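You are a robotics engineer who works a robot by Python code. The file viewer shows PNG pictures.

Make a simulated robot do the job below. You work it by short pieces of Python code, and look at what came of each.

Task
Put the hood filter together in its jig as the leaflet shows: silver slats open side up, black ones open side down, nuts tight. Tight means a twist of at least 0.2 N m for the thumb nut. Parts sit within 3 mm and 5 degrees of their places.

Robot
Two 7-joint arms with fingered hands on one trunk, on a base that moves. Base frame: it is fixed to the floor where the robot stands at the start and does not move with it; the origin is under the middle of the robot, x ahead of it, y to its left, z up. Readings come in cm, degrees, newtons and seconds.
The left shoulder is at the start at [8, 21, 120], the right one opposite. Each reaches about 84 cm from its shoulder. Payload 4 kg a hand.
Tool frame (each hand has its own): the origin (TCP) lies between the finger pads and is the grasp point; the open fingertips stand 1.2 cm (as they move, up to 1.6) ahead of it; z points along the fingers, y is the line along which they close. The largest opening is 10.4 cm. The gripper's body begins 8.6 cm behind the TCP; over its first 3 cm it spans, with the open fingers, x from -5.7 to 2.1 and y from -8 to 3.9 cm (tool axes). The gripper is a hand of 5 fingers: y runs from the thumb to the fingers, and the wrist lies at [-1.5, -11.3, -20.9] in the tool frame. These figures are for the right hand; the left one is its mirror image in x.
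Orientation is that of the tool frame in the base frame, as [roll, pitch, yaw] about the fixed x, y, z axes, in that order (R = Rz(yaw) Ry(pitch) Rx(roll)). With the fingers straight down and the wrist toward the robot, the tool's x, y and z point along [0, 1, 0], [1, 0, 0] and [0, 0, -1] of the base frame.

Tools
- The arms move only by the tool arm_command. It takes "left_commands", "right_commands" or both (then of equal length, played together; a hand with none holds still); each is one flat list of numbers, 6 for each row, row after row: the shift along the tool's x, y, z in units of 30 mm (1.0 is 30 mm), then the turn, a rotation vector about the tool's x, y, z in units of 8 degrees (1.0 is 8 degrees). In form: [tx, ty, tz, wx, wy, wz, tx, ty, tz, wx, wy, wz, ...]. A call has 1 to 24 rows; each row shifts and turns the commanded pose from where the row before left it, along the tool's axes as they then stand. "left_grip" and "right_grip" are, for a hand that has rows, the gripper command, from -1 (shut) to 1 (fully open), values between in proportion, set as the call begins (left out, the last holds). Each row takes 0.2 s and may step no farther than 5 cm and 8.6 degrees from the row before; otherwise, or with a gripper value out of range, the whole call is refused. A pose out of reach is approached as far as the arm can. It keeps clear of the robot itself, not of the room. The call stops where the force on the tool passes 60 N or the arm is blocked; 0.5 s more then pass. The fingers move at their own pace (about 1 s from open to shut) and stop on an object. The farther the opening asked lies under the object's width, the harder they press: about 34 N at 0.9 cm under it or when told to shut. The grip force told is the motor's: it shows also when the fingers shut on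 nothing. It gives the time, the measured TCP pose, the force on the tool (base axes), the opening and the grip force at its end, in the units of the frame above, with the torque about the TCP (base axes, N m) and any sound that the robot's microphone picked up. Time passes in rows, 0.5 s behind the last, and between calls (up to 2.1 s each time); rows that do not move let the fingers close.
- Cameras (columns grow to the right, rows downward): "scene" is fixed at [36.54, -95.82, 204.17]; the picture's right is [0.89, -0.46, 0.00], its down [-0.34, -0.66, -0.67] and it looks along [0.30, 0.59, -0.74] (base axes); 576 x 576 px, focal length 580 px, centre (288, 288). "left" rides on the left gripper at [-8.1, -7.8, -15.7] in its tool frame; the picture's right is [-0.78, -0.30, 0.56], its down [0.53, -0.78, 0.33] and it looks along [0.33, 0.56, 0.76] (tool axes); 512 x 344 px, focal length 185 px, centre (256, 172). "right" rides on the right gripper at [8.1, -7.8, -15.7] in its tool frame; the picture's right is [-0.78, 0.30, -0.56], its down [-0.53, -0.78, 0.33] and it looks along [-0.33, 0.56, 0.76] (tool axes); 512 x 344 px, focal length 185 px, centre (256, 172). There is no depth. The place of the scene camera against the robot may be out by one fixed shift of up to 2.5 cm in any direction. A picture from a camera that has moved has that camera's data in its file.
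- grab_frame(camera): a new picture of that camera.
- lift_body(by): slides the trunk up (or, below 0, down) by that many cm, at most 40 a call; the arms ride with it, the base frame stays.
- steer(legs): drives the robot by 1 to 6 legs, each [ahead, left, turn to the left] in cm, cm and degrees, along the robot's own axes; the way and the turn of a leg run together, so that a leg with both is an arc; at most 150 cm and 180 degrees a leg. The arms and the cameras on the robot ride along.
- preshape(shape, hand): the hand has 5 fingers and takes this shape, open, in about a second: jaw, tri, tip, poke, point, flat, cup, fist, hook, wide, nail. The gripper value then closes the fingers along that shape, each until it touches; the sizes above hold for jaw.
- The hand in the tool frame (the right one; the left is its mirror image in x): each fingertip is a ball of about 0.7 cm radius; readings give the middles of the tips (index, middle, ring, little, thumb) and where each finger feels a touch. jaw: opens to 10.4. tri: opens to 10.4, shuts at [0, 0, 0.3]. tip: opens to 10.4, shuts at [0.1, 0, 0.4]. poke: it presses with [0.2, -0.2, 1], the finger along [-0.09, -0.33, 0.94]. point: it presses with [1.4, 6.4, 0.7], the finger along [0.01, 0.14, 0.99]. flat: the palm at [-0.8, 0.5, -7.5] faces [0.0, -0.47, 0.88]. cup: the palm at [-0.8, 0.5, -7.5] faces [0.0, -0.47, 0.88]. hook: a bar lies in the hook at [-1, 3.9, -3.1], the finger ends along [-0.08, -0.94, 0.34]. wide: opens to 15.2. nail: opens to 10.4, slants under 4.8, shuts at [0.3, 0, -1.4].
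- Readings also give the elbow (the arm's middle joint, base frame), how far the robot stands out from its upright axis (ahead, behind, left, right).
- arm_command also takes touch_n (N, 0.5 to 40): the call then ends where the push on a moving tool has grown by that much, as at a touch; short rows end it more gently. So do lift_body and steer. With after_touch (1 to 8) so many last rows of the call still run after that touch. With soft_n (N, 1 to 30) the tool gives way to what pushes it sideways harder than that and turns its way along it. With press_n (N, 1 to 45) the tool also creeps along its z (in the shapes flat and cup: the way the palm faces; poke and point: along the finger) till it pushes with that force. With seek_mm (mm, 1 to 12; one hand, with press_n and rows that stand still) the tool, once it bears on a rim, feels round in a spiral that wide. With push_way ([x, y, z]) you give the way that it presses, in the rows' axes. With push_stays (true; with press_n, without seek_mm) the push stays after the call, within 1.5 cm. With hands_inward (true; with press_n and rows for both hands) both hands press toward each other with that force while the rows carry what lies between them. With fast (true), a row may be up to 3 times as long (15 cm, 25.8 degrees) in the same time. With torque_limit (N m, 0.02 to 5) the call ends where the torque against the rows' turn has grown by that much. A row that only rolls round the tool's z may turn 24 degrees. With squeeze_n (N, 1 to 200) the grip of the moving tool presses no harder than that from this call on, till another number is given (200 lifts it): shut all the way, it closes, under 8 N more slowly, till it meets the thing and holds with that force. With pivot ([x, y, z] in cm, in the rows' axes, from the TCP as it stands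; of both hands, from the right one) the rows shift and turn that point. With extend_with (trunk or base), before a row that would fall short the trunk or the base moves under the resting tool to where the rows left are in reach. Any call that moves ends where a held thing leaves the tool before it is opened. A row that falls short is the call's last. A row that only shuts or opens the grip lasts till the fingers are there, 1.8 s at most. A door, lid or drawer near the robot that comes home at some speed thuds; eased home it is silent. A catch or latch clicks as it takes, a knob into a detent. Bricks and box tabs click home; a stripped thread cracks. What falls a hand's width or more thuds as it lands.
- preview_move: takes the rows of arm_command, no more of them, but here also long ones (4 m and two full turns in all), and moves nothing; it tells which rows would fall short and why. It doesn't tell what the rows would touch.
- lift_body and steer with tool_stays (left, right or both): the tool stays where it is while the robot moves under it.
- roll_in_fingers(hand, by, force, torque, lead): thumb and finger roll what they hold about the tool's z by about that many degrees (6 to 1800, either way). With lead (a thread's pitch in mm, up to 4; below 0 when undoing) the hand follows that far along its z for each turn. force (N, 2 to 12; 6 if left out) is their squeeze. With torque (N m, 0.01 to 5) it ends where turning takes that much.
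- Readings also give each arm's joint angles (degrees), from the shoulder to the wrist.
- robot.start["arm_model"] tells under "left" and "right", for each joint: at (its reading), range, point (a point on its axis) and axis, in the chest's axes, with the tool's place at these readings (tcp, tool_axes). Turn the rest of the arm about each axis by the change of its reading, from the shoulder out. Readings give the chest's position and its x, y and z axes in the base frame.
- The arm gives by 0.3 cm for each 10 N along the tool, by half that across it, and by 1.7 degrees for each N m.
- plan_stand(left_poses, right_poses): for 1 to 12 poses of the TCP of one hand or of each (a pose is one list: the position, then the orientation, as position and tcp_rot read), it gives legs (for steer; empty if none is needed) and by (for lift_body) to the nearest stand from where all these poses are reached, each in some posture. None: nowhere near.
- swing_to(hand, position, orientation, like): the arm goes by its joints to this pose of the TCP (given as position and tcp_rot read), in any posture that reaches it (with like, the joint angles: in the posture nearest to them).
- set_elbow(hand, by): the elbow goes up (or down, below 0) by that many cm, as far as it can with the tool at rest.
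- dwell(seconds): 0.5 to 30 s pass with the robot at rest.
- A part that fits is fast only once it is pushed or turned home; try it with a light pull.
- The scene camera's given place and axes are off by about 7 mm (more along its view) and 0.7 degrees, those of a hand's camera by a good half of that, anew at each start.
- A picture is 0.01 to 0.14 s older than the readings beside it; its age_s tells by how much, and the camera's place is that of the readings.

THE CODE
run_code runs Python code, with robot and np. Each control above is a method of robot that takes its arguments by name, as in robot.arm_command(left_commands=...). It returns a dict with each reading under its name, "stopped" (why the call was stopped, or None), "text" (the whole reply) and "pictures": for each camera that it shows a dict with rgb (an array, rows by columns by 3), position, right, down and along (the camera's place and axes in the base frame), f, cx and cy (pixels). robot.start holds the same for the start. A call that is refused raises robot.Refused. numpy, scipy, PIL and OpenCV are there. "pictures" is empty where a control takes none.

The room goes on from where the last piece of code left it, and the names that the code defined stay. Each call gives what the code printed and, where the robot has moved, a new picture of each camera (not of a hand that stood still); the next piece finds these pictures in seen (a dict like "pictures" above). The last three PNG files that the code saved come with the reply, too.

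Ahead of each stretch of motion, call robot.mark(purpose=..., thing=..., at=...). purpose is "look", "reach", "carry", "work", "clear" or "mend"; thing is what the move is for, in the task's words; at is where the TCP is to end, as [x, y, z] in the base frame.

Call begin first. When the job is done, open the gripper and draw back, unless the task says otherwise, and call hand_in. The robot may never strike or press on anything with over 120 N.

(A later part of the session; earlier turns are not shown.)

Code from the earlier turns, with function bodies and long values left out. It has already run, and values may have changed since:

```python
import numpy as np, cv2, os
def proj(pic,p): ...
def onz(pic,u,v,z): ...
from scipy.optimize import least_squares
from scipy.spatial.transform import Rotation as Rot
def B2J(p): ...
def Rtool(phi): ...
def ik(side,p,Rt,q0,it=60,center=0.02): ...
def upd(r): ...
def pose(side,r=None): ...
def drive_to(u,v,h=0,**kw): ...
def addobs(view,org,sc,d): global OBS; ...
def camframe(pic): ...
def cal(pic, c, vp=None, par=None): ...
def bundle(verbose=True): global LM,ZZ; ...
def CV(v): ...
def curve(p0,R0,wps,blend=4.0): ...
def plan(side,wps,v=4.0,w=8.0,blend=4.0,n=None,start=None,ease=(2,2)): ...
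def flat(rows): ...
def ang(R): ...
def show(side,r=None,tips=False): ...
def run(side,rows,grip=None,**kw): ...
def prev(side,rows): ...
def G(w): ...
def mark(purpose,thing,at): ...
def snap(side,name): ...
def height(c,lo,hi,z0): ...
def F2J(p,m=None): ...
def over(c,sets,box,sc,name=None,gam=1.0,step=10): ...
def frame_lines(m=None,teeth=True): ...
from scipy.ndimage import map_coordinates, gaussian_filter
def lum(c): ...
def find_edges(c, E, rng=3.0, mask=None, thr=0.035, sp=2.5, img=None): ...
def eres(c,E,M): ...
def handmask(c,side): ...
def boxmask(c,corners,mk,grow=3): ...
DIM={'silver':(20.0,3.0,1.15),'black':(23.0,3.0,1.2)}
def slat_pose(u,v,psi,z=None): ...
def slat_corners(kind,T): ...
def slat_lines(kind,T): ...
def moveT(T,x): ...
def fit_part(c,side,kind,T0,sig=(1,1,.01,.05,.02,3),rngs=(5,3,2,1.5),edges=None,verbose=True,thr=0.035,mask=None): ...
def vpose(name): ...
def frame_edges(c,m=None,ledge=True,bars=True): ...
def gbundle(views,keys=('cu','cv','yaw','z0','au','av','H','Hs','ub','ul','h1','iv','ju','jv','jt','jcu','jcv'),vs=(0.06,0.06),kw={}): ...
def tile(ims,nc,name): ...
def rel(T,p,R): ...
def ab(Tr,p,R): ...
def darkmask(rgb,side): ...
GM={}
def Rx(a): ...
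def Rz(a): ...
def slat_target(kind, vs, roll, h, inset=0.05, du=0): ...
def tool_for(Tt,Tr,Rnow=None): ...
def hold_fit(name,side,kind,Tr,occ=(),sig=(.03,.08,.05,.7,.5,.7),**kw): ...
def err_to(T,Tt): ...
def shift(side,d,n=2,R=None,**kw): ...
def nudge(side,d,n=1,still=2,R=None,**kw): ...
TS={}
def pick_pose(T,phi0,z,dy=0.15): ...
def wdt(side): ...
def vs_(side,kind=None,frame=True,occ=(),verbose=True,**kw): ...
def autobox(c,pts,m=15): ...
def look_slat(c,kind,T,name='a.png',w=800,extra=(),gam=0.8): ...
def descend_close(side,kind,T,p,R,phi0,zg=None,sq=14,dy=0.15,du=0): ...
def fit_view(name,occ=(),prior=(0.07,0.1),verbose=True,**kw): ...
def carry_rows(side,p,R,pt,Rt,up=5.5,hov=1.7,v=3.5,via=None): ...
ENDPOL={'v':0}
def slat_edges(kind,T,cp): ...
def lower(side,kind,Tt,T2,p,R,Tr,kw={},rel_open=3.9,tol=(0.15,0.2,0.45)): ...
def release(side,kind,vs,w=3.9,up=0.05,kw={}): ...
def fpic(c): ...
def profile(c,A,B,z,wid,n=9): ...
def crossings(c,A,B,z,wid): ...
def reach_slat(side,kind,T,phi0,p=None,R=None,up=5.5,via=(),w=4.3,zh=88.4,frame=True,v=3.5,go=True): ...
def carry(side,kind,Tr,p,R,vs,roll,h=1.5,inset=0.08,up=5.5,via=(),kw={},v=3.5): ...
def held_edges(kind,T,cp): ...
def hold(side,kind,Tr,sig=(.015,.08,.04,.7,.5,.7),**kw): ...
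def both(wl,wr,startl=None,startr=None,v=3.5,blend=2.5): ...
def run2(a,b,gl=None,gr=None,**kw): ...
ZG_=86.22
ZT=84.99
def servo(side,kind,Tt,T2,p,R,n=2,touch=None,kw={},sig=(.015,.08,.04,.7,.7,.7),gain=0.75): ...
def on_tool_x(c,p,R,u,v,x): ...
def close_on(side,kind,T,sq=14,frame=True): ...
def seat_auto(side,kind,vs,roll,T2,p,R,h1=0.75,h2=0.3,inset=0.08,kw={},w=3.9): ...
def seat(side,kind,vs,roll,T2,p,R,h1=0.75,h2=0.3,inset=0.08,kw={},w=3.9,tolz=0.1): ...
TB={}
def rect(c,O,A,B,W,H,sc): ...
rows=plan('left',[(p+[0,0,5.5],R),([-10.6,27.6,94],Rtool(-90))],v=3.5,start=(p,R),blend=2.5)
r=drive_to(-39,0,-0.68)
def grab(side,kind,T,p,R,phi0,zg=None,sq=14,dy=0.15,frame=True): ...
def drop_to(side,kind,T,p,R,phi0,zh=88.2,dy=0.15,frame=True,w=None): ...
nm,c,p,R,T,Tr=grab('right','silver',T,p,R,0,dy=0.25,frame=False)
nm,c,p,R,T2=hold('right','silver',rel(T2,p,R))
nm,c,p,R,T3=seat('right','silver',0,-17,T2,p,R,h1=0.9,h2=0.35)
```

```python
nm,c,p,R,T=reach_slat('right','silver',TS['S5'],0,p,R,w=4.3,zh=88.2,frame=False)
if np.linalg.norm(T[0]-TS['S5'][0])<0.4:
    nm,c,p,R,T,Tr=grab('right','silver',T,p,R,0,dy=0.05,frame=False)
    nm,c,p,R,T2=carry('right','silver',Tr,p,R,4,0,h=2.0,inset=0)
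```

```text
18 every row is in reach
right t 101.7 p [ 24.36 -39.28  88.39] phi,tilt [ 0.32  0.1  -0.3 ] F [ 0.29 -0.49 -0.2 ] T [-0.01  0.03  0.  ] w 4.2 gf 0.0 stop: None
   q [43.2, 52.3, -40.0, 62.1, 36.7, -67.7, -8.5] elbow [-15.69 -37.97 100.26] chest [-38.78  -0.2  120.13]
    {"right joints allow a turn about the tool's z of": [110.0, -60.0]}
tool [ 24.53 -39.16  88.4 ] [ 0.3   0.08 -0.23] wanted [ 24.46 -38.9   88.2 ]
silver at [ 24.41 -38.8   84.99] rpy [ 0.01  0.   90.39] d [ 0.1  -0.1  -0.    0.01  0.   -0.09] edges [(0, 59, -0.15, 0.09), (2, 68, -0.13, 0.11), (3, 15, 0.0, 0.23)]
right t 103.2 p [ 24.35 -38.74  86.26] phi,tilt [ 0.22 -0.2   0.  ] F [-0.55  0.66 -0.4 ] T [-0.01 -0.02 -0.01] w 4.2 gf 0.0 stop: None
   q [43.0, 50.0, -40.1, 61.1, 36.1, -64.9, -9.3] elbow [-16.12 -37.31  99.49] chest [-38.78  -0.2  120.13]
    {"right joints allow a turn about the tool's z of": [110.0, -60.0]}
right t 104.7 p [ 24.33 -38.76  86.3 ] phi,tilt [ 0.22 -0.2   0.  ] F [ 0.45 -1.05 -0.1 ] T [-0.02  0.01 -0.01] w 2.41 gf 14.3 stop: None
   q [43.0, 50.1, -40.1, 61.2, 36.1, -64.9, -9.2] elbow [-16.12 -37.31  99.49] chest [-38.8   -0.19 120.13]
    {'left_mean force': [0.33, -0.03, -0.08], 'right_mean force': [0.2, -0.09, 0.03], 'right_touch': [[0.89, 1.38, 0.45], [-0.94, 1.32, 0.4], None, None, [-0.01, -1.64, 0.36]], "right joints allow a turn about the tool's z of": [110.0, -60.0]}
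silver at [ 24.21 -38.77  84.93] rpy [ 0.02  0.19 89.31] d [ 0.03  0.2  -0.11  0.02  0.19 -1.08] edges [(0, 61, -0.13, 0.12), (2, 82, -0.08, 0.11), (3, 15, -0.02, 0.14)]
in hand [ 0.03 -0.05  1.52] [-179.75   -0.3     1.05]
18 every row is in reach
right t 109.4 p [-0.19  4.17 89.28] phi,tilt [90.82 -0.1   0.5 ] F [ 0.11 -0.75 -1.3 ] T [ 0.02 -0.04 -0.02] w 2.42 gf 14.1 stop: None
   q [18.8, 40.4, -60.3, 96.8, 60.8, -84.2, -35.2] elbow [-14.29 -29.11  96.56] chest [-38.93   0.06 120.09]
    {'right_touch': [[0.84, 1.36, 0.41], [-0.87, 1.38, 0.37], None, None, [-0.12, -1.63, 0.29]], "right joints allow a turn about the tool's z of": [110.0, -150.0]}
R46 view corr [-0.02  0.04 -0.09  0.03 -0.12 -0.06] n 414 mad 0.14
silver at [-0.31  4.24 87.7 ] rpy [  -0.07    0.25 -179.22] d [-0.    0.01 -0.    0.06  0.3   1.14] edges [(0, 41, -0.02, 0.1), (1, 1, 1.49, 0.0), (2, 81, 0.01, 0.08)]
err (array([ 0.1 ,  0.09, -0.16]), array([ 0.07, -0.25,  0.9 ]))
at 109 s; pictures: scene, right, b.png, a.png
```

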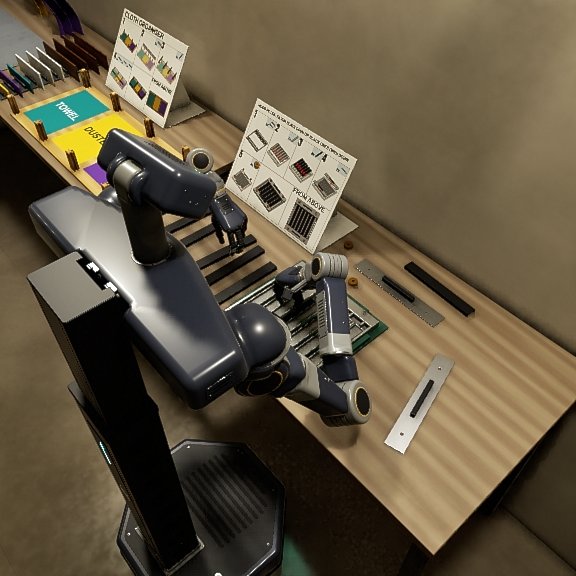

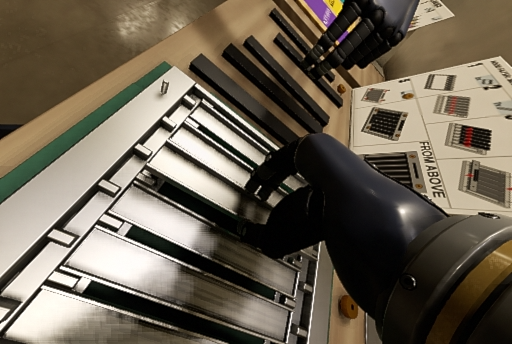

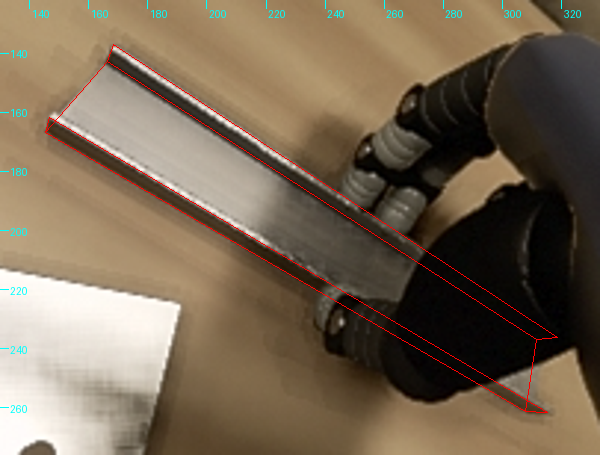

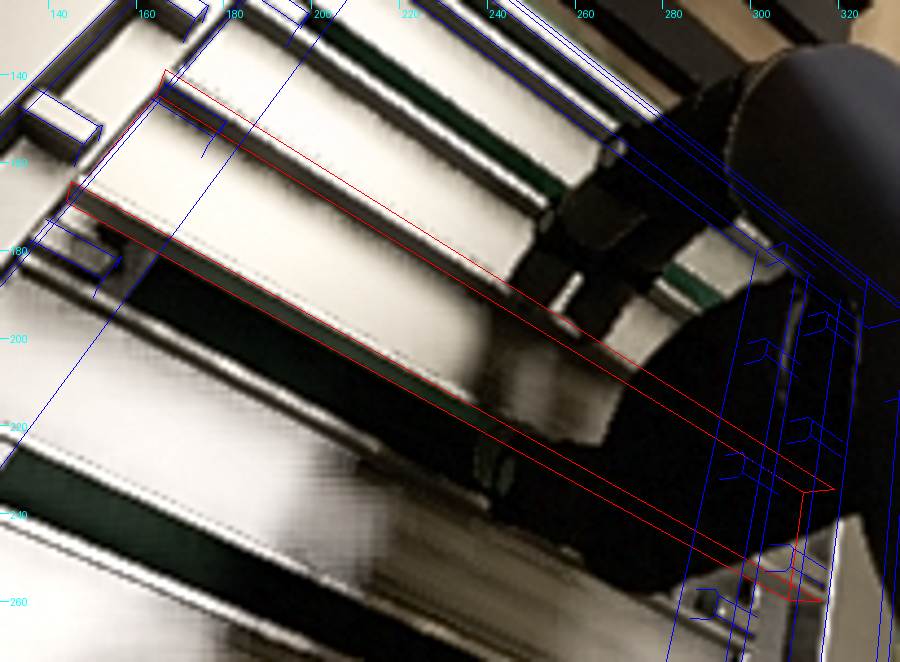

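```python
def inhand(nmg,kind,Tr,z):
    c=CV(nmg);p,R=vpose(nmg);T0=ab((np.array([Tr[0][0],Tr[0][1],z]),Tr[1]),p,R)
    T=fit_part(c,nmg[0],kind,T0,mask=GM[nmg[0]],sig=(.5,.5,.03,.2,.3,1),rngs=(3,2,1.5));Tr=rel(T,p,R);print('in hand',Tr[0]);return Tr
Tr=inhand('R45','silver',Tr,1.33)
nm,c,p,R,T2=hold('right','silver',Tr,sig=(.015,.08,.03,.4,.5,1.5));Tt=slat_target('silver',4,0,1.22,0);print(err_to(T2,Tt))
nm,c,p,R,T3=servo('right','silver',Tt,T2,p,R,touch=2.5)
look_slat(c,'silver',T3,extra=[(frame_lines(),(0,0,255))],w=1000);
```

```text
silver at [ 24.13 -38.79  85.09] rpy [ 0.19  0.55 89.2 ] d [-0.02  0.07 -0.02  0.17  0.35 -0.12] edges [(0, 59, -0.26, 0.09), (1, 2, 0.88, 0.08), (2, 82, -0.15, 0.13), (3, 15, 0.0, 0.12)]
in hand [ 0.01 -0.12  1.35]
R47 view corr [-0.02  0.04 -0.09  0.03 -0.12 -0.06] n 413 mad 0.14
silver at [-0.29  4.17 87.86] rpy [   0.22    0.83 -179.41] d [-0.    0.01 -0.    0.16  0.54  1.06] edges [(0, 39, -0.06, 0.11), (1, 5, 0.24, 0.32), (2, 81, -0.02, 0.12)]
(array([0.12, 0.02, 0.79]), array([-0.21, -0.83,  0.71]))
right t 110.3 p [-0.35  4.23 88.48] phi,tilt [90.22 -0.1   1.3 ] F [ 0.09 -0.44 -0.7 ] T [ 0.02  0.03 -0.01] w 2.23 gf 13.8 stop: None
   q [19.1, 39.3, -60.7, 96.1, 60.4, -83.7, -35.5] elbow [-14.53 -28.85  96.36] chest [-38.93   0.06 120.09]
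    {'right_touch': [[0.72, 1.43, 0.38], [-0.83, 1.46, 0.4], None, None, [-0.04, -1.7, 0.36]], "right joints allow a turn about the tool's z of": [110.0, -150.0]}
R48 view corr [ 0.   -0.04 -0.   -0.02 -0.15 -0.02] n 419 mad 0.13
silver at [-0.44  4.17 87.08] rpy [ -0.71  -0.31 179.79] d [-0.    0.02  0.04 -1.08 -0.36 -0.33] edges [(0, 59, 0.12, 0.07), (1, 6, 0.26, 0.2), (2, 83, 0.07, 0.07)]
err [-0.03  0.02  0.01] [ 0.71  0.31 -0.1 ]
at 110 s; pictures: scene, right, a.png
```

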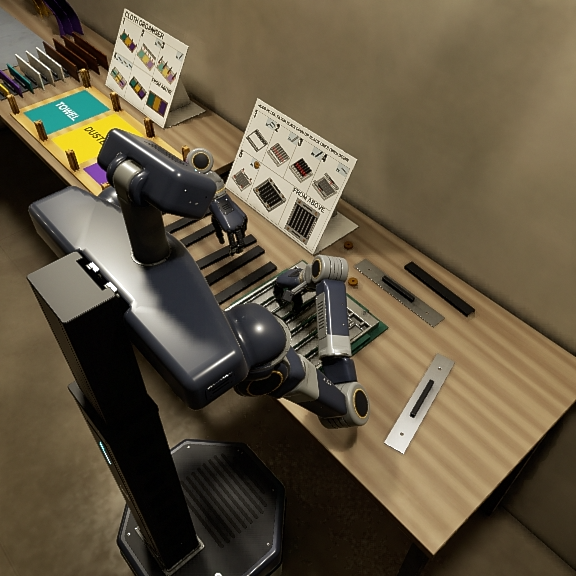

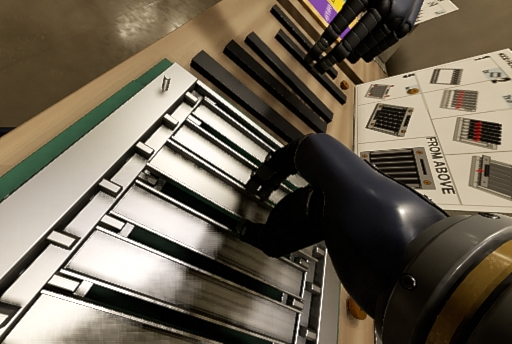

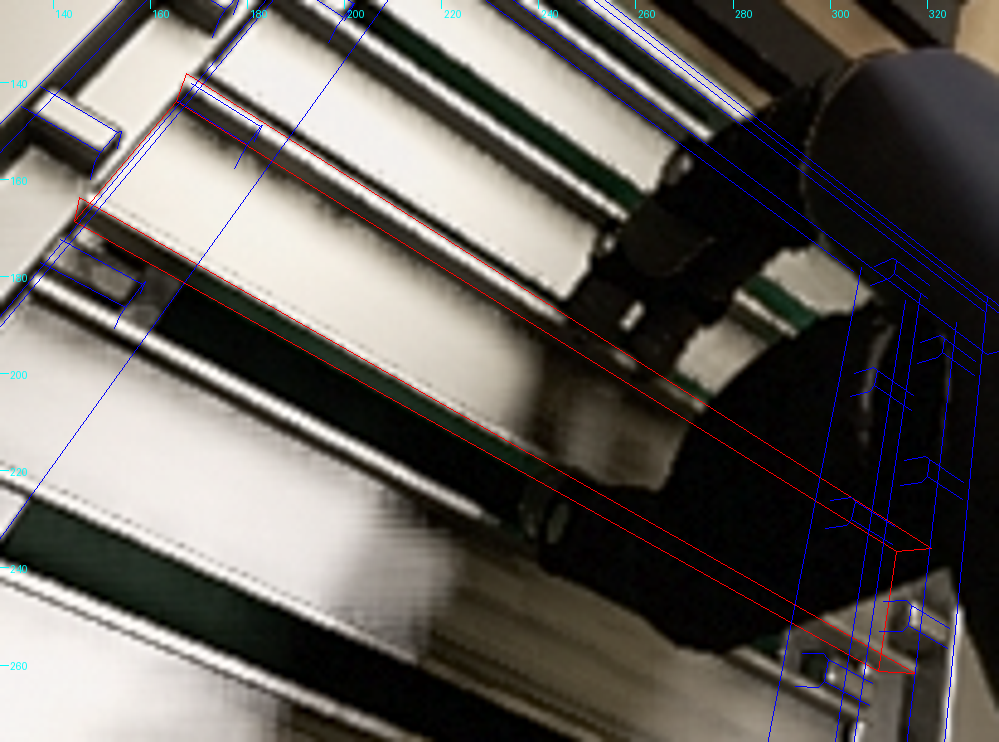

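```python
r=shift('right',[0.03,-0.02,-0.14],n=1,R=R);show('right')
nm,c,p,R=release('right','silver',4,up=0.0,w=3.8)
```

```text
right t 110.9 p [-0.3   4.11 88.3 ] phi,tilt [90.22  0.    1.2 ] F [-0.82  0.01 -0.9 ] T [-0.    0.02  0.01] w 2.23 gf 13.7 stop: None
   q [19.2, 39.2, -60.7, 95.9, 60.3, -83.6, -35.8] elbow [-14.92 -29.23  96.24] chest [-38.93   0.05 120.09]
    {'right_touch': [[0.81, 1.46, 0.44], [-0.84, 1.38, 0.42], None, None, [0.06, -1.59, 0.27]], "right joints allow a turn about the tool's z of": [110.0, -150.0]}
right t 112.5 p [-0.29  4.11 88.34] phi,tilt [90.22  0.    1.2 ] F [-0.07  0.12  0.4 ] T [-0.02 -0.01  0.02] w 3.67 gf 0.2 stop: None
   q [19.2, 39.3, -60.7, 96.0, 60.4, -83.7, -35.7] elbow [-14.92 -29.23  96.24] chest [-38.93   0.05 120.09]
    {'left_mean force': [-0.35, 0.12, 0.0], 'right_mean force': [0.08, -0.15, -0.04], "right joints allow a turn about the tool's z of": [110.0, -150.0]}
R49 view corr [ 0.    0.02 -0.14  0.03 -0.1   0.  ] n 417 mad 0.11
silver at [-0.52  4.21 85.97] rpy [ 0.57 -0.27 -0.17] d [-0.11  0.06  0.12  0.57 -0.27 -0.05] edges [(0, 71, 0.03, 0.13), (1, 16, 0.04, 0.38), (2, 58, 0.06, 0.18)]
seated err (array([-0.11,  0.06,  0.12]), array([ 0.57, -0.27, -0.05]))
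at 113 s; pictures: scene, right, a.png
```

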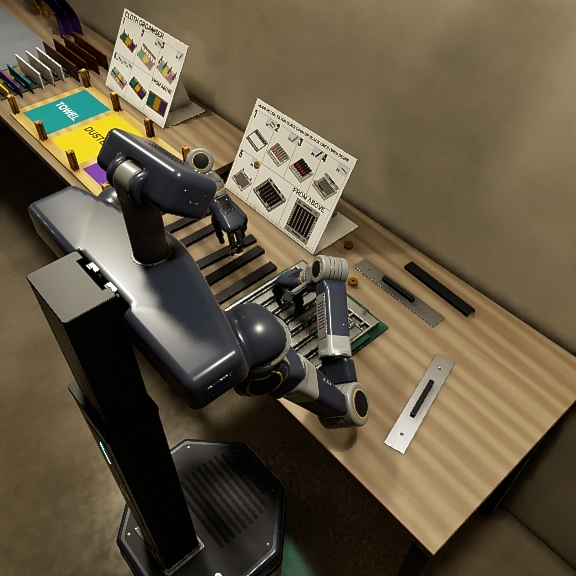

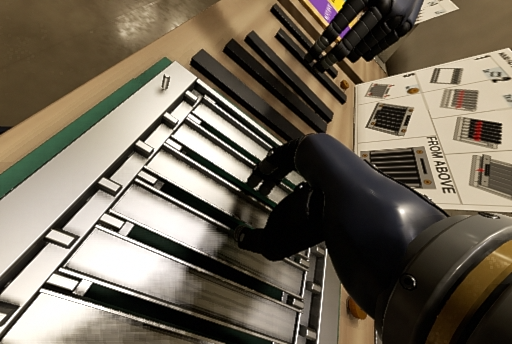

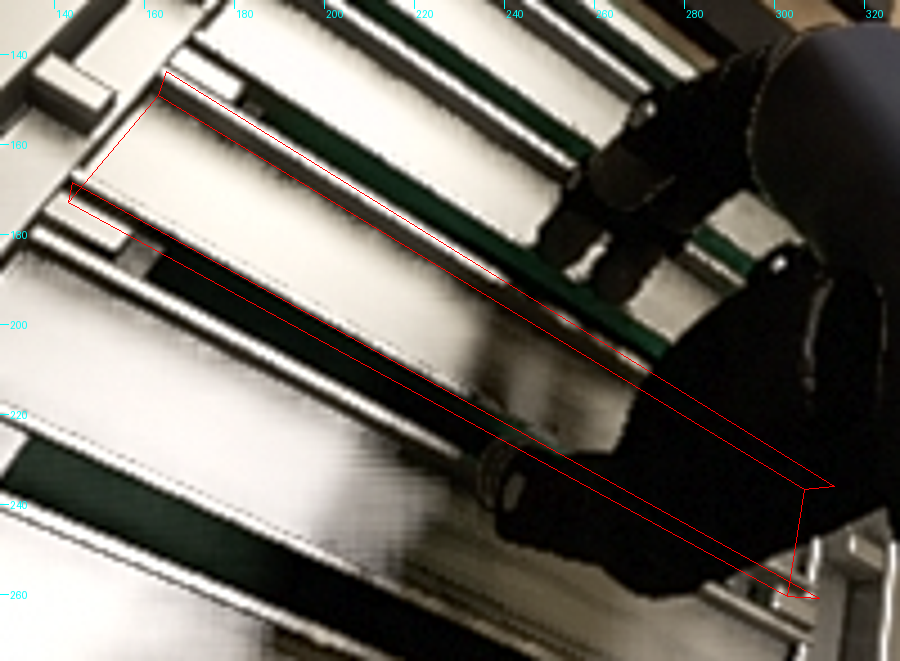

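```python
cS=CV('S0')
a=over(cS,[],(470,440,576,576),6,gam=0.45)
nml,cl,pl,Rl=vs_('left')
b=over(cl,[(slat_lines('silver',slat_target('silver',v,0,0)),(255,0,0)) for v in range(-12,13,4)],(180,20,350,190),5,gam=0.8)
tile([a,b],2,'a.png')
print('table back edge',onz(cS,380,231,85),onz(cS,560,355,85))
for uv in[(520,519),(560,548)]:print([onz(cS,*uv,z) for z in(0,8)])
```

```text
L50 view corr [ 0.04  0.08 -0.02  0.03 -0.03  0.05] n 196 mad 0.15
table back edge [42.16 10.39 85.  ] [ 41.82 -50.45  85.  ]
[array([ 45.57, -65.79,   0.  ]), array([ 41.21, -65.9 ,   8.  ])]
[array([ 47.29, -80.26,   0.  ]), array([ 42.86, -79.8 ,   8.  ])]
at 113 s; pictures: a.png
```

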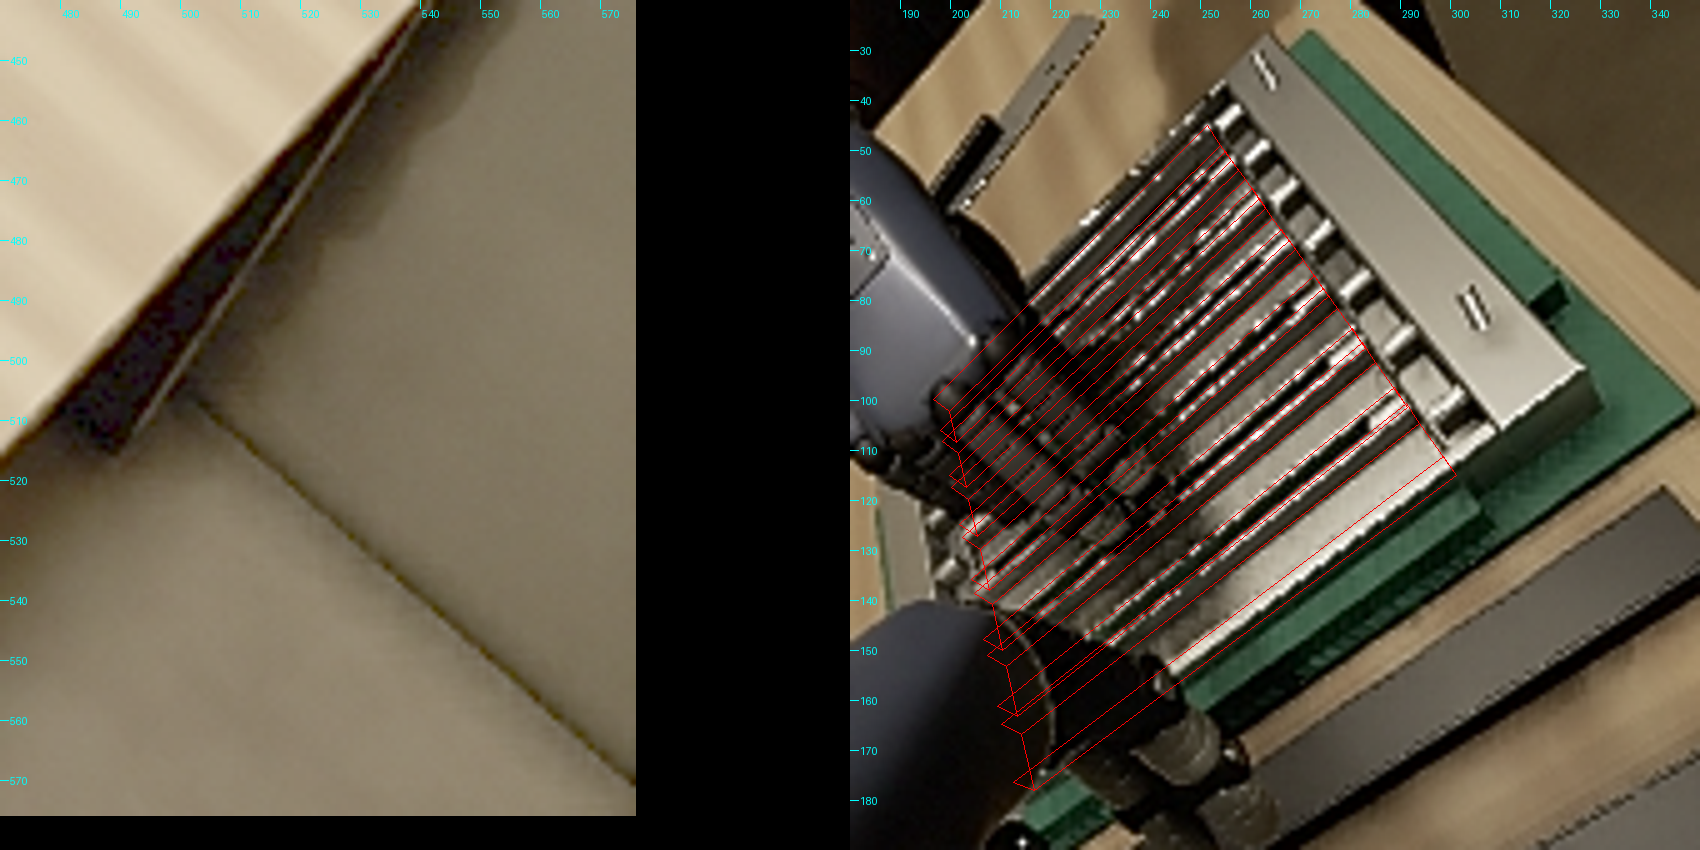

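```python
print([onz(cS,*uv,0) for uv in[(502.5,507),(540,539.5),(575.5,570.3)]])
def fit_multi(views,kind,T0,sig=(.2,.2,.3,3,1.5,1),rngs=(2,1.2),edges=None,masks={}):
    edges=edges or slat_edges;x=np.zeros(6);cs=[CV(v) for v in views]
    for rng in rngs:
        Ms=[find_edges(c,edges(kind,moveT(T0,x),c['position']),rng,masks.get(v,handmask(c,v[0]) if v[0]!='S' else None),0.035,sp=1.5) for v,c in zip(views,cs)]
        def res(x):
            o=[]
            for c,M in zip(cs,Ms):
                if len(M):e=eres(c,edges(kind,moveT(T0,x),c['position']),M);o.append(np.sign(e)*np.sqrt(np.log1p((e/.5)**2))*.5/.8)
            return np.concatenate(o+[x/np.array(sig)])
        so=least_squares(res,x,x_scale=np.array(sig));x=so.x
    return moveT(T0,x),x,np.sqrt(np.diag(np.linalg.inv(so.jac.T@so.jac))),[len(M) for M in Ms]
ENDPOL['v']=1
mk=handmask(cl,'L');mk[60:150,170:245]=1
for v in(0,4,8):print(v,fit_multi(['R49',nml],'silver',slat_target('silver',v,0,0),masks={nml:mk})[1:])
ENDPOL['v']=0
```

```text
[array([ 44.57, -59.3 ,   0.  ]), array([ 44.69, -74.25,   0.  ]), array([ 44.79, -87.44,   0.  ])]
0 (array([-0.09, -0.04,  0.11, -1.65, -0.71, -0.01]), array([0.01, 0.02, 0.02, 0.68, 0.17, 0.06]), [265, 49])
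4 (array([-0.13,  0.09,  0.02,  0.21, -0.25, -0.04]), array([0.02, 0.03, 0.06, 0.63, 0.55, 0.24]), [145, 59])
8 (array([-0.07,  0.12,  0.01,  0.8 , -0.28,  0.16]), array([0.03, 0.04, 0.05, 0.6 , 0.44, 0.32]), [117, 71])
at 113 s; pictures: none, as the robot has not moved
```

```python
p,R=vpose('R49')
TB['B4']=fit_part(cl,'L','black',TB['B4']);TB['B3']=fit_part(cl,'L','black',TB['B3'])
ppl,Rpl=pick_pose(TB['B4'],-90,88.2,0.1);ppr,Rpr=pick_pose(TB['B6'],0,89.0,0.0)
a,b=both([(ppl,Rpl)],[(p+[0,0,5.5],R),(ppr+[-1,0,4.5],Rpr),(ppr,Rpr)],startl=(pl,Rl),startr=(p,R))
tx=robot.preview_move(left_commands=flat(a),right_commands=flat(b))['text'];print(len(a),tx)
if tx.startswith('every row'):
    mark('reach','black slat',ppl-[0,0,2])
    r=run2(a,b,gl=G(4.2),gr=G(4.2));show('left');show('right')
    nmr,cr,pr,Rr=vs_('right',frame=False);TB['B6']=fit_part(cr,'R','black',TB['B6']);print(pr)
    nm,c,p,R=vs_('left');T=fit_part(c,'L','black',TB['B4']);print(p)
    look_slat(c,'black',T);look_slat(cr,'black',TB['B6'],'b.png')
```

```text
black at [-1.55 27.77 84.99] rpy [-0.   -0.    0.12] d [ 0.01  0.13 -0.   -0.   -0.    0.02] edges [(0, 65, -0.01, 0.24), (1, 14, -0.04, 0.13), (2, 74, -0.03, 0.2)]
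black at [-0.23 33.79 84.99] rpy [-0.   -0.   -4.33] d [ 0.07  0.12  0.   -0.   -0.    0.33] edges [(0, 93, 0.01, 0.55), (1, 20, 0.07, 0.11), (2, 124, -0.03, 0.74), (3, 13, 0.8, 0.09)]
17 every row is in reach
left fingertips at the last pose, as now bent (base frame): [[74.9, 12.6, 87.9], [76.5, 13.0, 87.9], [77.3, 16.7, 93.8], [78.3, 17.1, 94.5], [74.3, 18.1, 88.0]]
right fingertips at the last pose, as now bent (base frame): [[125.2, -16.3, 88.4], [125.5, -18.0, 88.4], [122.7, -20.3, 94.4], [122.7, -21.5, 95.0], [120.1, -18.3, 88.5]]
left t 116.9 p [-1.53 27.68 88.33] phi,tilt [-89.98  -0.1    0.1 ] F [ 0.21 -0.37  0.2 ] T [ 0.03 -0.01  0.  ] w 3.99 gf 0.1 stop: None
   q [79.9, 50.9, -76.2, 96.0, 88.2, -97.5, -76.3] elbow [-28.88  43.8  100.41] chest [-38.89  -0.06 119.99]
    {"left joints allow a turn about the tool's z of": [130.0, -170.0], "right joints allow a turn about the tool's z of": [30.0, -30.0]}
right t 116.9 p [ 36.47 -16.64  88.69] phi,tilt [-3.08  0.3   0.  ] F [-0.35 -0.53 -0.3 ] T [0.01 0.02 0.01] w 3.93 gf 0.1 stop: None
   q [5.6, 69.1, -42.8, 28.5, 27.9, -55.5, 19.5] elbow [ -4.02 -25.42 107.89] chest [-38.89  -0.06 119.99]
    {"left joints allow a turn about the tool's z of": [130.0, -170.0], "right joints allow a turn about the tool's z of": [30.0, -30.0]}
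black at [ 36.47 -16.27  84.99] rpy [ 0.    0.   86.65] d [ 0.15 -0.07 -0.    0.    0.   -0.14] edges [(0, 70, -0.2, 0.06), (1, 5, 0.68, 0.1), (2, 85, -0.13, 0.08), (3, 18, 0.03, 0.04)]
[ 36.47 -16.52  88.68]
L52 view corr [-0.09  0.05 -0.02  0.06  0.03 -0.06] n 209 mad 0.11
black at [-1.53 27.81 84.99] rpy [-0.   -0.    0.25] d [ 0.02  0.04  0.    0.   -0.    0.14] edges [(0, 64, 0.07, 0.28), (1, 17, 0.03, 0.09), (2, 54, 0.02, 0.16), (3, 3, 0.41, 0.09)]
[-1.59 27.73 88.3 ]
at 117 s; pictures: scene, right, left, a.png, b.png
```

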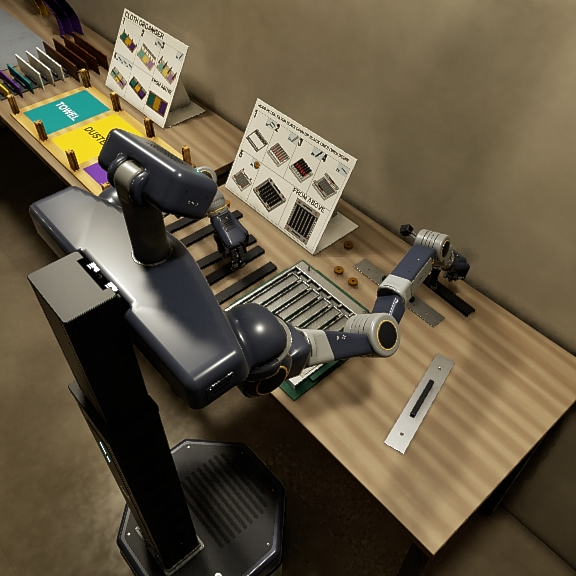

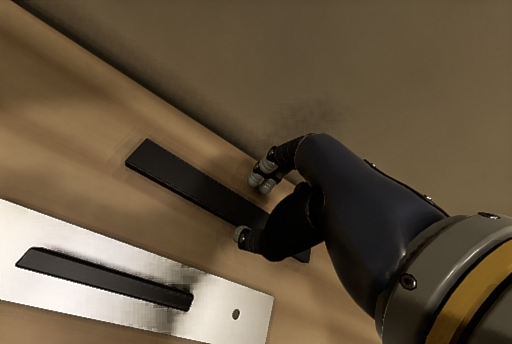

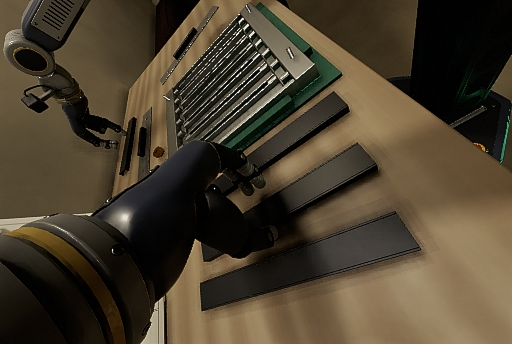

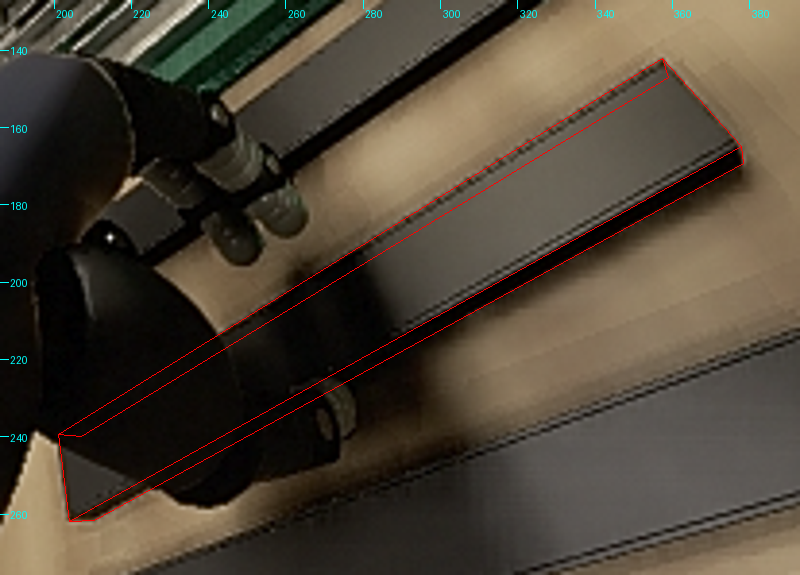

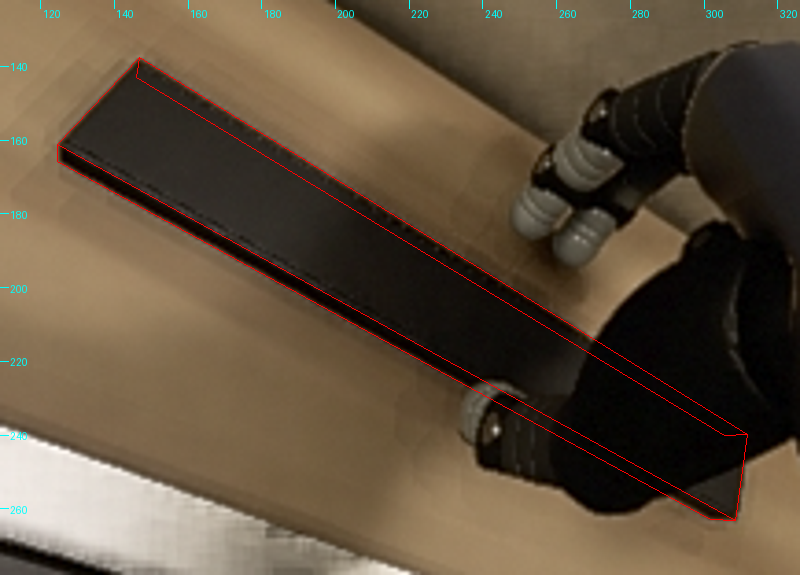

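```python
snap('scene','S4');ENDPOL['v']=1
ms=np.zeros((576,576),'u1');cv2.fillPoly(ms,[np.array([(200,290),(250,300),(295,325),(350,315),(400,310),(400,360),(330,365),(290,400),(200,400)])],1)
for v in range(-12,13,4):
    T_,x,sd,n=fit_multi([nm,'S4','R49'],'silver',slat_target('silver',v,0,0),masks={'S4':ms},rngs=(1.5,1.0),sig=(.2,.2,.3,2,1.5,1));print(v,x,sd[:3],n)
ENDPOL['v']=0
a=over(c,[],(165,0,325,160),5,gam=0.8);b=over(CV('S4'),[],(230,255,380,355),6,gam=0.9);tile([a,b],2,'a.png')
```

```text
-12 [-0.01 -0.01  0.04 -3.14  0.16 -0.04] [0.1  0.19 0.07] [119, 0, 0]
-8 [-0.06 -0.02 -0.01 -2.78  0.23 -0.07] [0.01 0.02 0.02] [123, 0, 157]
-4 [-0.09 -0.02 -0.02 -2.55 -0.1   0.23] [0.01 0.01 0.01] [132, 30, 328]
0 [-0.09 -0.02 -0.01 -1.85  0.07  0.12] [0.01 0.01 0.01] [140, 52, 250]
4 [-0.12  0.07 -0.01 -1.13  0.08  0.05] [0.02 0.02 0.02] [139, 58, 145]
8 [-0.08  0.09 -0.01  0.05 -0.23  0.05] [0.02 0.02 0.02] [117, 64, 117]
12 [-0.06  0.08  0.05  2.58  0.04  0.16] [0.03 0.02 0.02] [52, 70, 104]
at 117 s; pictures: a.png
```

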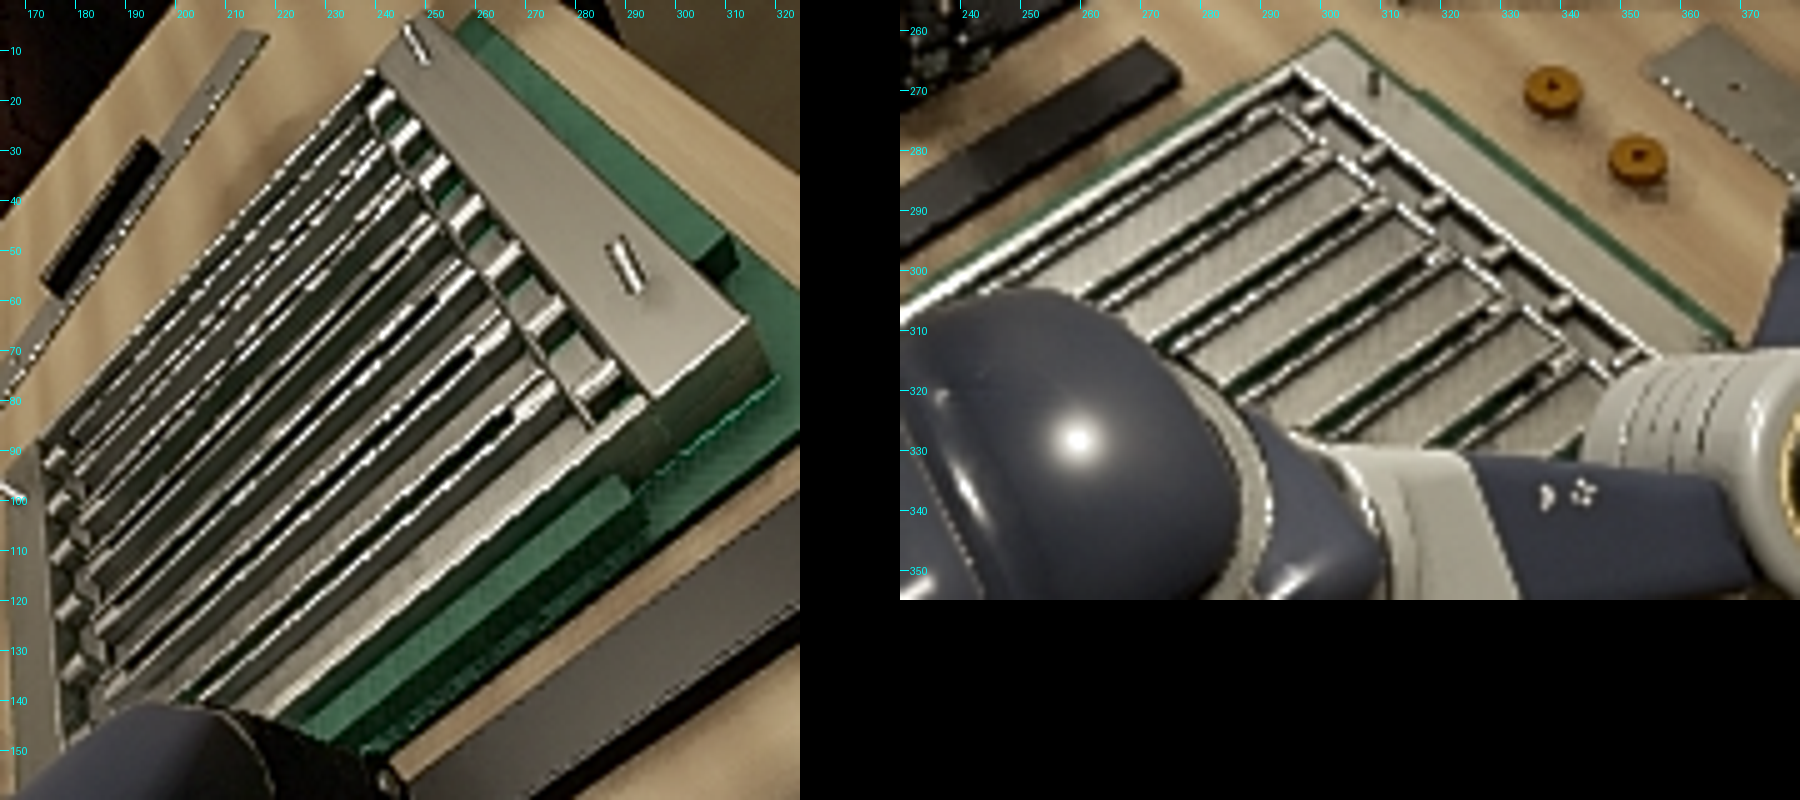

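```python
def close_on(side,kind,T,sq=14,frame=True):
    k=side[0].upper()
    r=run(side,np.zeros((3,6)),grip=-1,squeeze_n=sq)
    if r[side+'_gripper_force']<0.6*sq:show(side);r=nudge(side,[0,0,0.06],n=1,still=2)
    show(side)
    nm,c,p,R=vs_(side,frame=frame);zi=(p[2]+2*pose(side)[0][2]+86.27)/4-ZT+0.03
    T0=slat_pose(T[0][0],T[0][1],np.degrees(np.arctan2(T[1][1,0],T[1][0,0])),p[2]-zi)
    T2=fit_part(c,k,kind,T0,mask=GM[k],sig=(1,1,.04,.1,.3,3));Tr=rel(T2,p,R);print('in hand',Tr[0],Rot.from_matrix(Tr[1]).as_euler('xyz',degrees=True))
    look_slat(c,kind,T2,'b.png',w=600)
    tch=r.get(side+'_touch') or [None]*5
    if r[side+'_gripper_force']<0.6*sq or any(tch[i] is None for i in(0,1,4)) or np.abs(Tr[0][:2]).max()>0.7:raise Exception('grip doubtful')
    return nm,c,p,R,T2,Tr
nm,c,p,R,T,Tr=grab('left','black',T,p,R,-90,dy=0.05)
nm,c,p,R,T2=carry('left','black',Tr,p,R,10,0,h=1.8,inset=0)
```

```text
left t 118.4 p [-1.34 27.47 86.22] phi,tilt [-89.48   0.1   -0.2 ] F [-0.95 -0.06  1.2 ] T [-0.05 -0.03  0.01] w 3.99 gf 0.0 stop: None
   q [80.4, 49.3, -78.8, 94.2, 86.1, -95.3, -78.0] elbow [-29.01  43.36 100.1 ] chest [-38.92  -0.1  120.  ]
    {'left_touch': [None, [1.21, 2.69, 1.23], None, None, None], "left joints allow a turn about the tool's z of": [130.0, -170.0]}
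left t 119.7 p [-1.32 27.49 86.17] phi,tilt [-89.48   0.1   -0.3 ] F [-0.26  0.17  1.9 ] T [0.03 0.   0.01] w 2.56 gf 13.9 stop: None
   q [80.4, 49.3, -78.9, 94.2, 86.1, -95.3, -78.0] elbow [-29.01  43.36 100.1 ] chest [-38.88  -0.09 119.99]
    {'left_mean force': [0.14, -0.34, 1.49], 'left_touch': [[-0.93, 1.39, 0.36], [0.82, 1.51, 0.36], None, None, [-0.08, -1.64, 0.33]], 'right_mean force': [0.15, 0.15, 0.26], "left joints allow a turn about the tool's z of": [130.0, -170.0]}
L53 view corr [-0.07  0.05  0.06 -0.05  0.02 -0.08] n 195 mad 0.10
black at [-1.57 27.67 84.93] rpy [-0.    0.11 -0.26] d [-0.04 -0.15  0.02 -0.    0.11 -0.51] edges [(0, 69, 0.08, 0.24), (1, 18, -0.02, 0.08), (2, 64, 0.05, 0.15), (3, 1, 1.19, 0.0)]
in hand [-0.04 -0.11  1.21] [179.91   0.3    0.81]
9 every row is in reach
left t 122.0 p [-0.35 10.12 89.6 ] phi,tilt [-89.58   0.4    0.1 ] F [ 0.01 -1.14 -0.9 ] T [-0.02  0.01 -0.01] w 2.37 gf 13.9 stop: None
   q [56.2, 49.1, -79.3, 105.8, 78.6, -83.3, -47.2] elbow [-19.81  40.56  99.74] chest [-38.87  -0.13 119.99]
    {'left_touch': [[-0.9, 1.45, 0.4], [0.84, 1.4, 0.39], None, None, [0.01, -1.56, 0.27]], "left joints allow a turn about the tool's z of": [160.0, -110.0]}
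L54 view corr [-0.07  0.05  0.11 -0.04 -0.   -0.05] n 562 mad 0.10
black at [-0.53 10.34 88.3 ] rpy [ 0.45 -1.29  0.59] d [ 0.01  0.04 -0.06  0.24 -0.82  0.91] edges [(0, 58, -0.85, 0.45), (1, 18, -0.19, 0.06), (2, 43, -0.23, 0.28), (3, 2, 0.0, 0.01)]
err (array([-0.13,  0.18,  0.05]), array([ 0.45, -1.29,  0.71]))
at 122 s; pictures: scene, left, b.png, a.png
```

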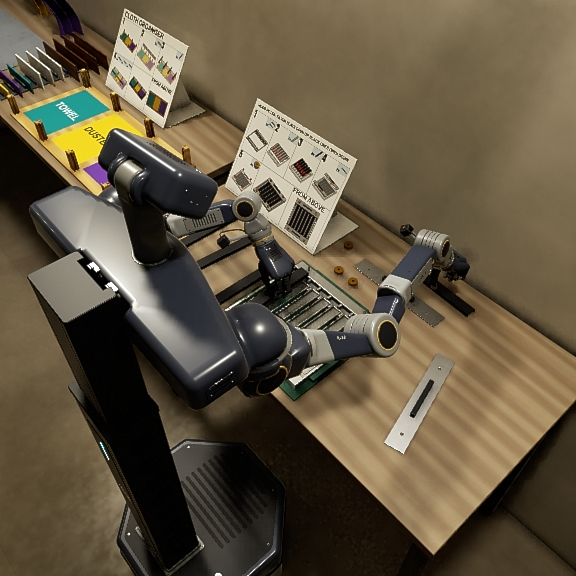

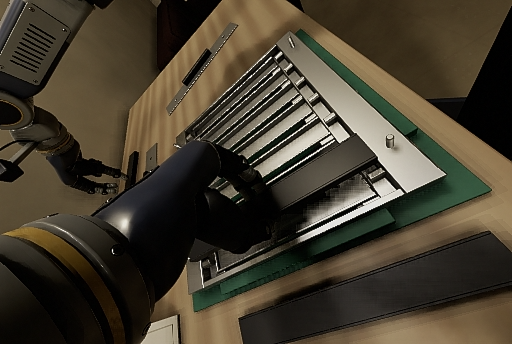

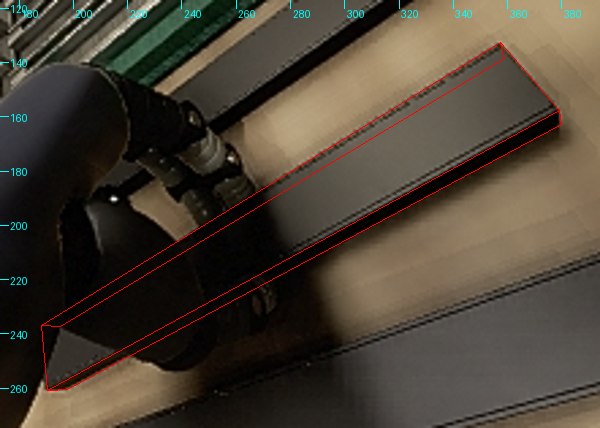

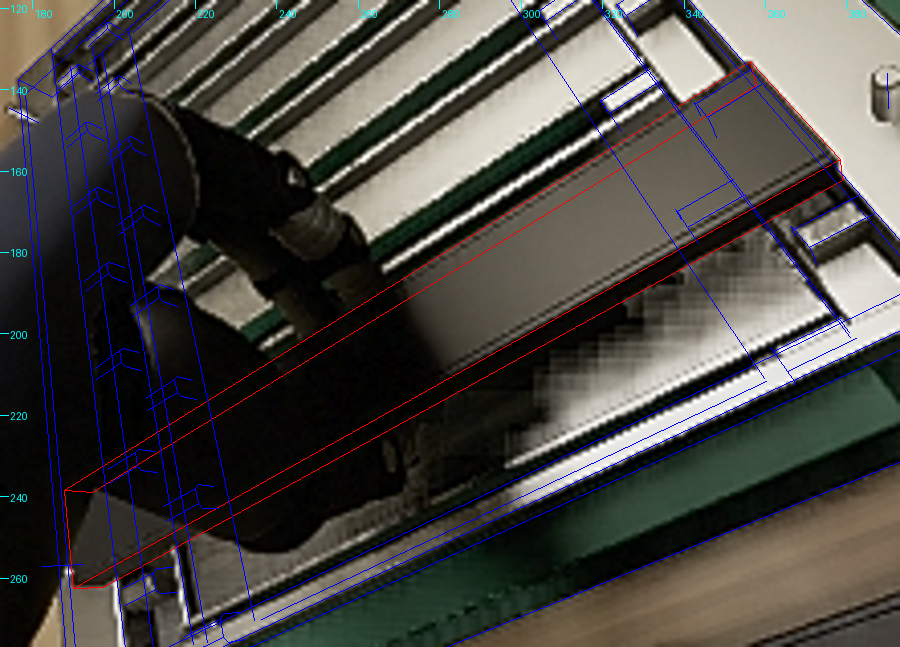

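```python
_fe=find_edges
def find_edges(c,E,rng=3.0,mask=None,thr=0.035,sp=2.5,img=None):
    ia=[i for i,e in enumerate(E) if e[3]!=2];ib=[i for i,e in enumerate(E) if e[3]==2]
    if not ib:return _fe(c,E,rng,mask,thr,sp,img)
    I=np.log(lum(c)+0.05);M=[(ia[m[0]],)+m[1:] for m in _fe(c,[E[i] for i in ia],rng,mask,0.12,sp,I)]
    ts=np.arange(-rng-1.5,rng+1.51,0.25);H,W=I.shape
    for k in ib:
        A,B,n,_=E[k];f=np.linspace(0,1,200);q=proj(c,A+(B-A)*f[:,None]);d=q[-1]-q[0];Lp=np.linalg.norm(d);d/=Lp;nn=np.array([-d[1],d[0]]);sd=(q-q[0])@d
        if (proj(c,(A+B)/2+0.05*n)-proj(c,(A+B)/2))@nn<0:nn=-nn
        for s_ in np.arange(3,Lp-3,sp):
            q0=q[0]+d*s_
            if not(5<q0[0]<W-5 and 5<q0[1]<H-5) or(mask is not None and mask[int(q0[1]),int(q0[0])]):continue
            pr=0
            for o in np.linspace(-2,2,9):
                pq=q0+d*o+ts[:,None]*nn;pr=pr+map_coordinates(I,[pq[:,1]-.5,pq[:,0]-.5],order=1,mode='nearest')/9
            g=np.minimum(pr[8:],pr[:-8])-pr[4:-4];tt=ts[4:-4];i=int(np.argmax(g*np.exp(-(tt/(1.3*rng))**2/2)))
            if g[i]<0.05 or i<2 or i>len(g)-3:continue
            w=np.maximum(g[i-2:i+3]-0.3*g[i],0);t=(w*tt[i-2:i+3]).sum()/w.sum();M.append((k,np.interp(s_,sd,f),q0+t*nn,nn,g[i]))
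    return M
SEAM={'y':1.3}
def black_inner(kind,T,cp):
    L,W,H=DIM[kind];q=T[1].T@(cp-T[0]);b=np.sign(q[1]);E=[]
    E.append(([-L/2,b*W/2,H],[L/2,b*W/2,H],[0,-b,0],1))
    for s_ in(b,-b):E.append(([-L/2,s_*SEAM['y'],H],[L/2,s_*SEAM['y'],H],[0,-s_,0],2))
    a=np.sign(q[0])
    for s_ in(a,-a):E.append(([s_*L/2,-W/2+.3,H],[s_*L/2,W/2-.3,H],[-s_,0,0],0))
    return [(T[1]@a+T[0],T[1]@b+T[0],T[1]@n,p) for a,b,n,p in E]
cg=CV('L53');pg,Rg=vpose('L53');Tg=ab(Tr,pg,Rg)
fit_part(cg,'L','black',Tg,mask=GM['L'],sig=(1e-3,)*6,rngs=(1.2,),edges=black_inner)
fit_part(cg,'L','black',Tg,mask=GM['L'],sig=(.015,.08,.03,.5,.5,1.5),rngs=(1.5,1.2),edges=black_inner)
T2=fit_part(c,'L','black',ab(Tr,p,R),mask=GM['L'],sig=(.015,.08,.03,.5,.5,1.5),rngs=(2.5,1.5,1.2),edges=black_inner)
print(err_to(T2,slat_target('black',10,0,1.8,0)))
a=over(c,[(slat_lines('black',T2),(255,0,0))],(320,120,400,190),8,gam=.6);b=over(c,[(slat_lines('black',T2),(255,0,0))],(170,215,250,285),8,gam=.5)
a2=over(cg,[(slat_lines('black',Tg),(255,0,0))],(320,120,400,190),8,gam=.6);b2=over(cg,[(slat_lines('black',Tg),(255,0,0))],(170,215,250,285),8,gam=.5)
tile([b2,a2,b,a],2,'a.png')
```

```text
black at [-1.57 27.66 84.93] rpy [-0.    0.11 -0.26] d [ 0. -0.  0.  0.  0.  0.] edges [(0, 89, -0.31, 0.09), (1, 78, -0.17, 0.16), (2, 71, 0.38, 0.08), (3, 17, -0.05, 0.08), (4, 2, 1.15, 0.17)]
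black at [-1.57 27.63 84.94] rpy [-0.23  0.09 -0.29] d [ 0.   -0.03  0.01 -0.23 -0.02 -0.03] edges [(0, 90, -0.03, 0.18), (1, 81, 0.12, 0.28), (2, 68, 0.06, 0.08), (3, 17, -0.05, 0.08), (4, 2, 0.93, 0.21)]
black at [-0.53 10.3  88.34] rpy [ 0.43 -0.96  0.41] d [ 0.02  0.   -0.02  0.22 -0.49  0.73] edges [(0, 88, -0.04, 0.09), (1, 80, 0.02, 0.05), (2, 69, -0.11, 0.18), (3, 17, -0.44, 0.08), (4, 1, 0.05, 0.0)]
(array([-0.13,  0.15,  0.09]), array([ 0.43, -0.96,  0.53]))
at 122 s; pictures: a.png
```

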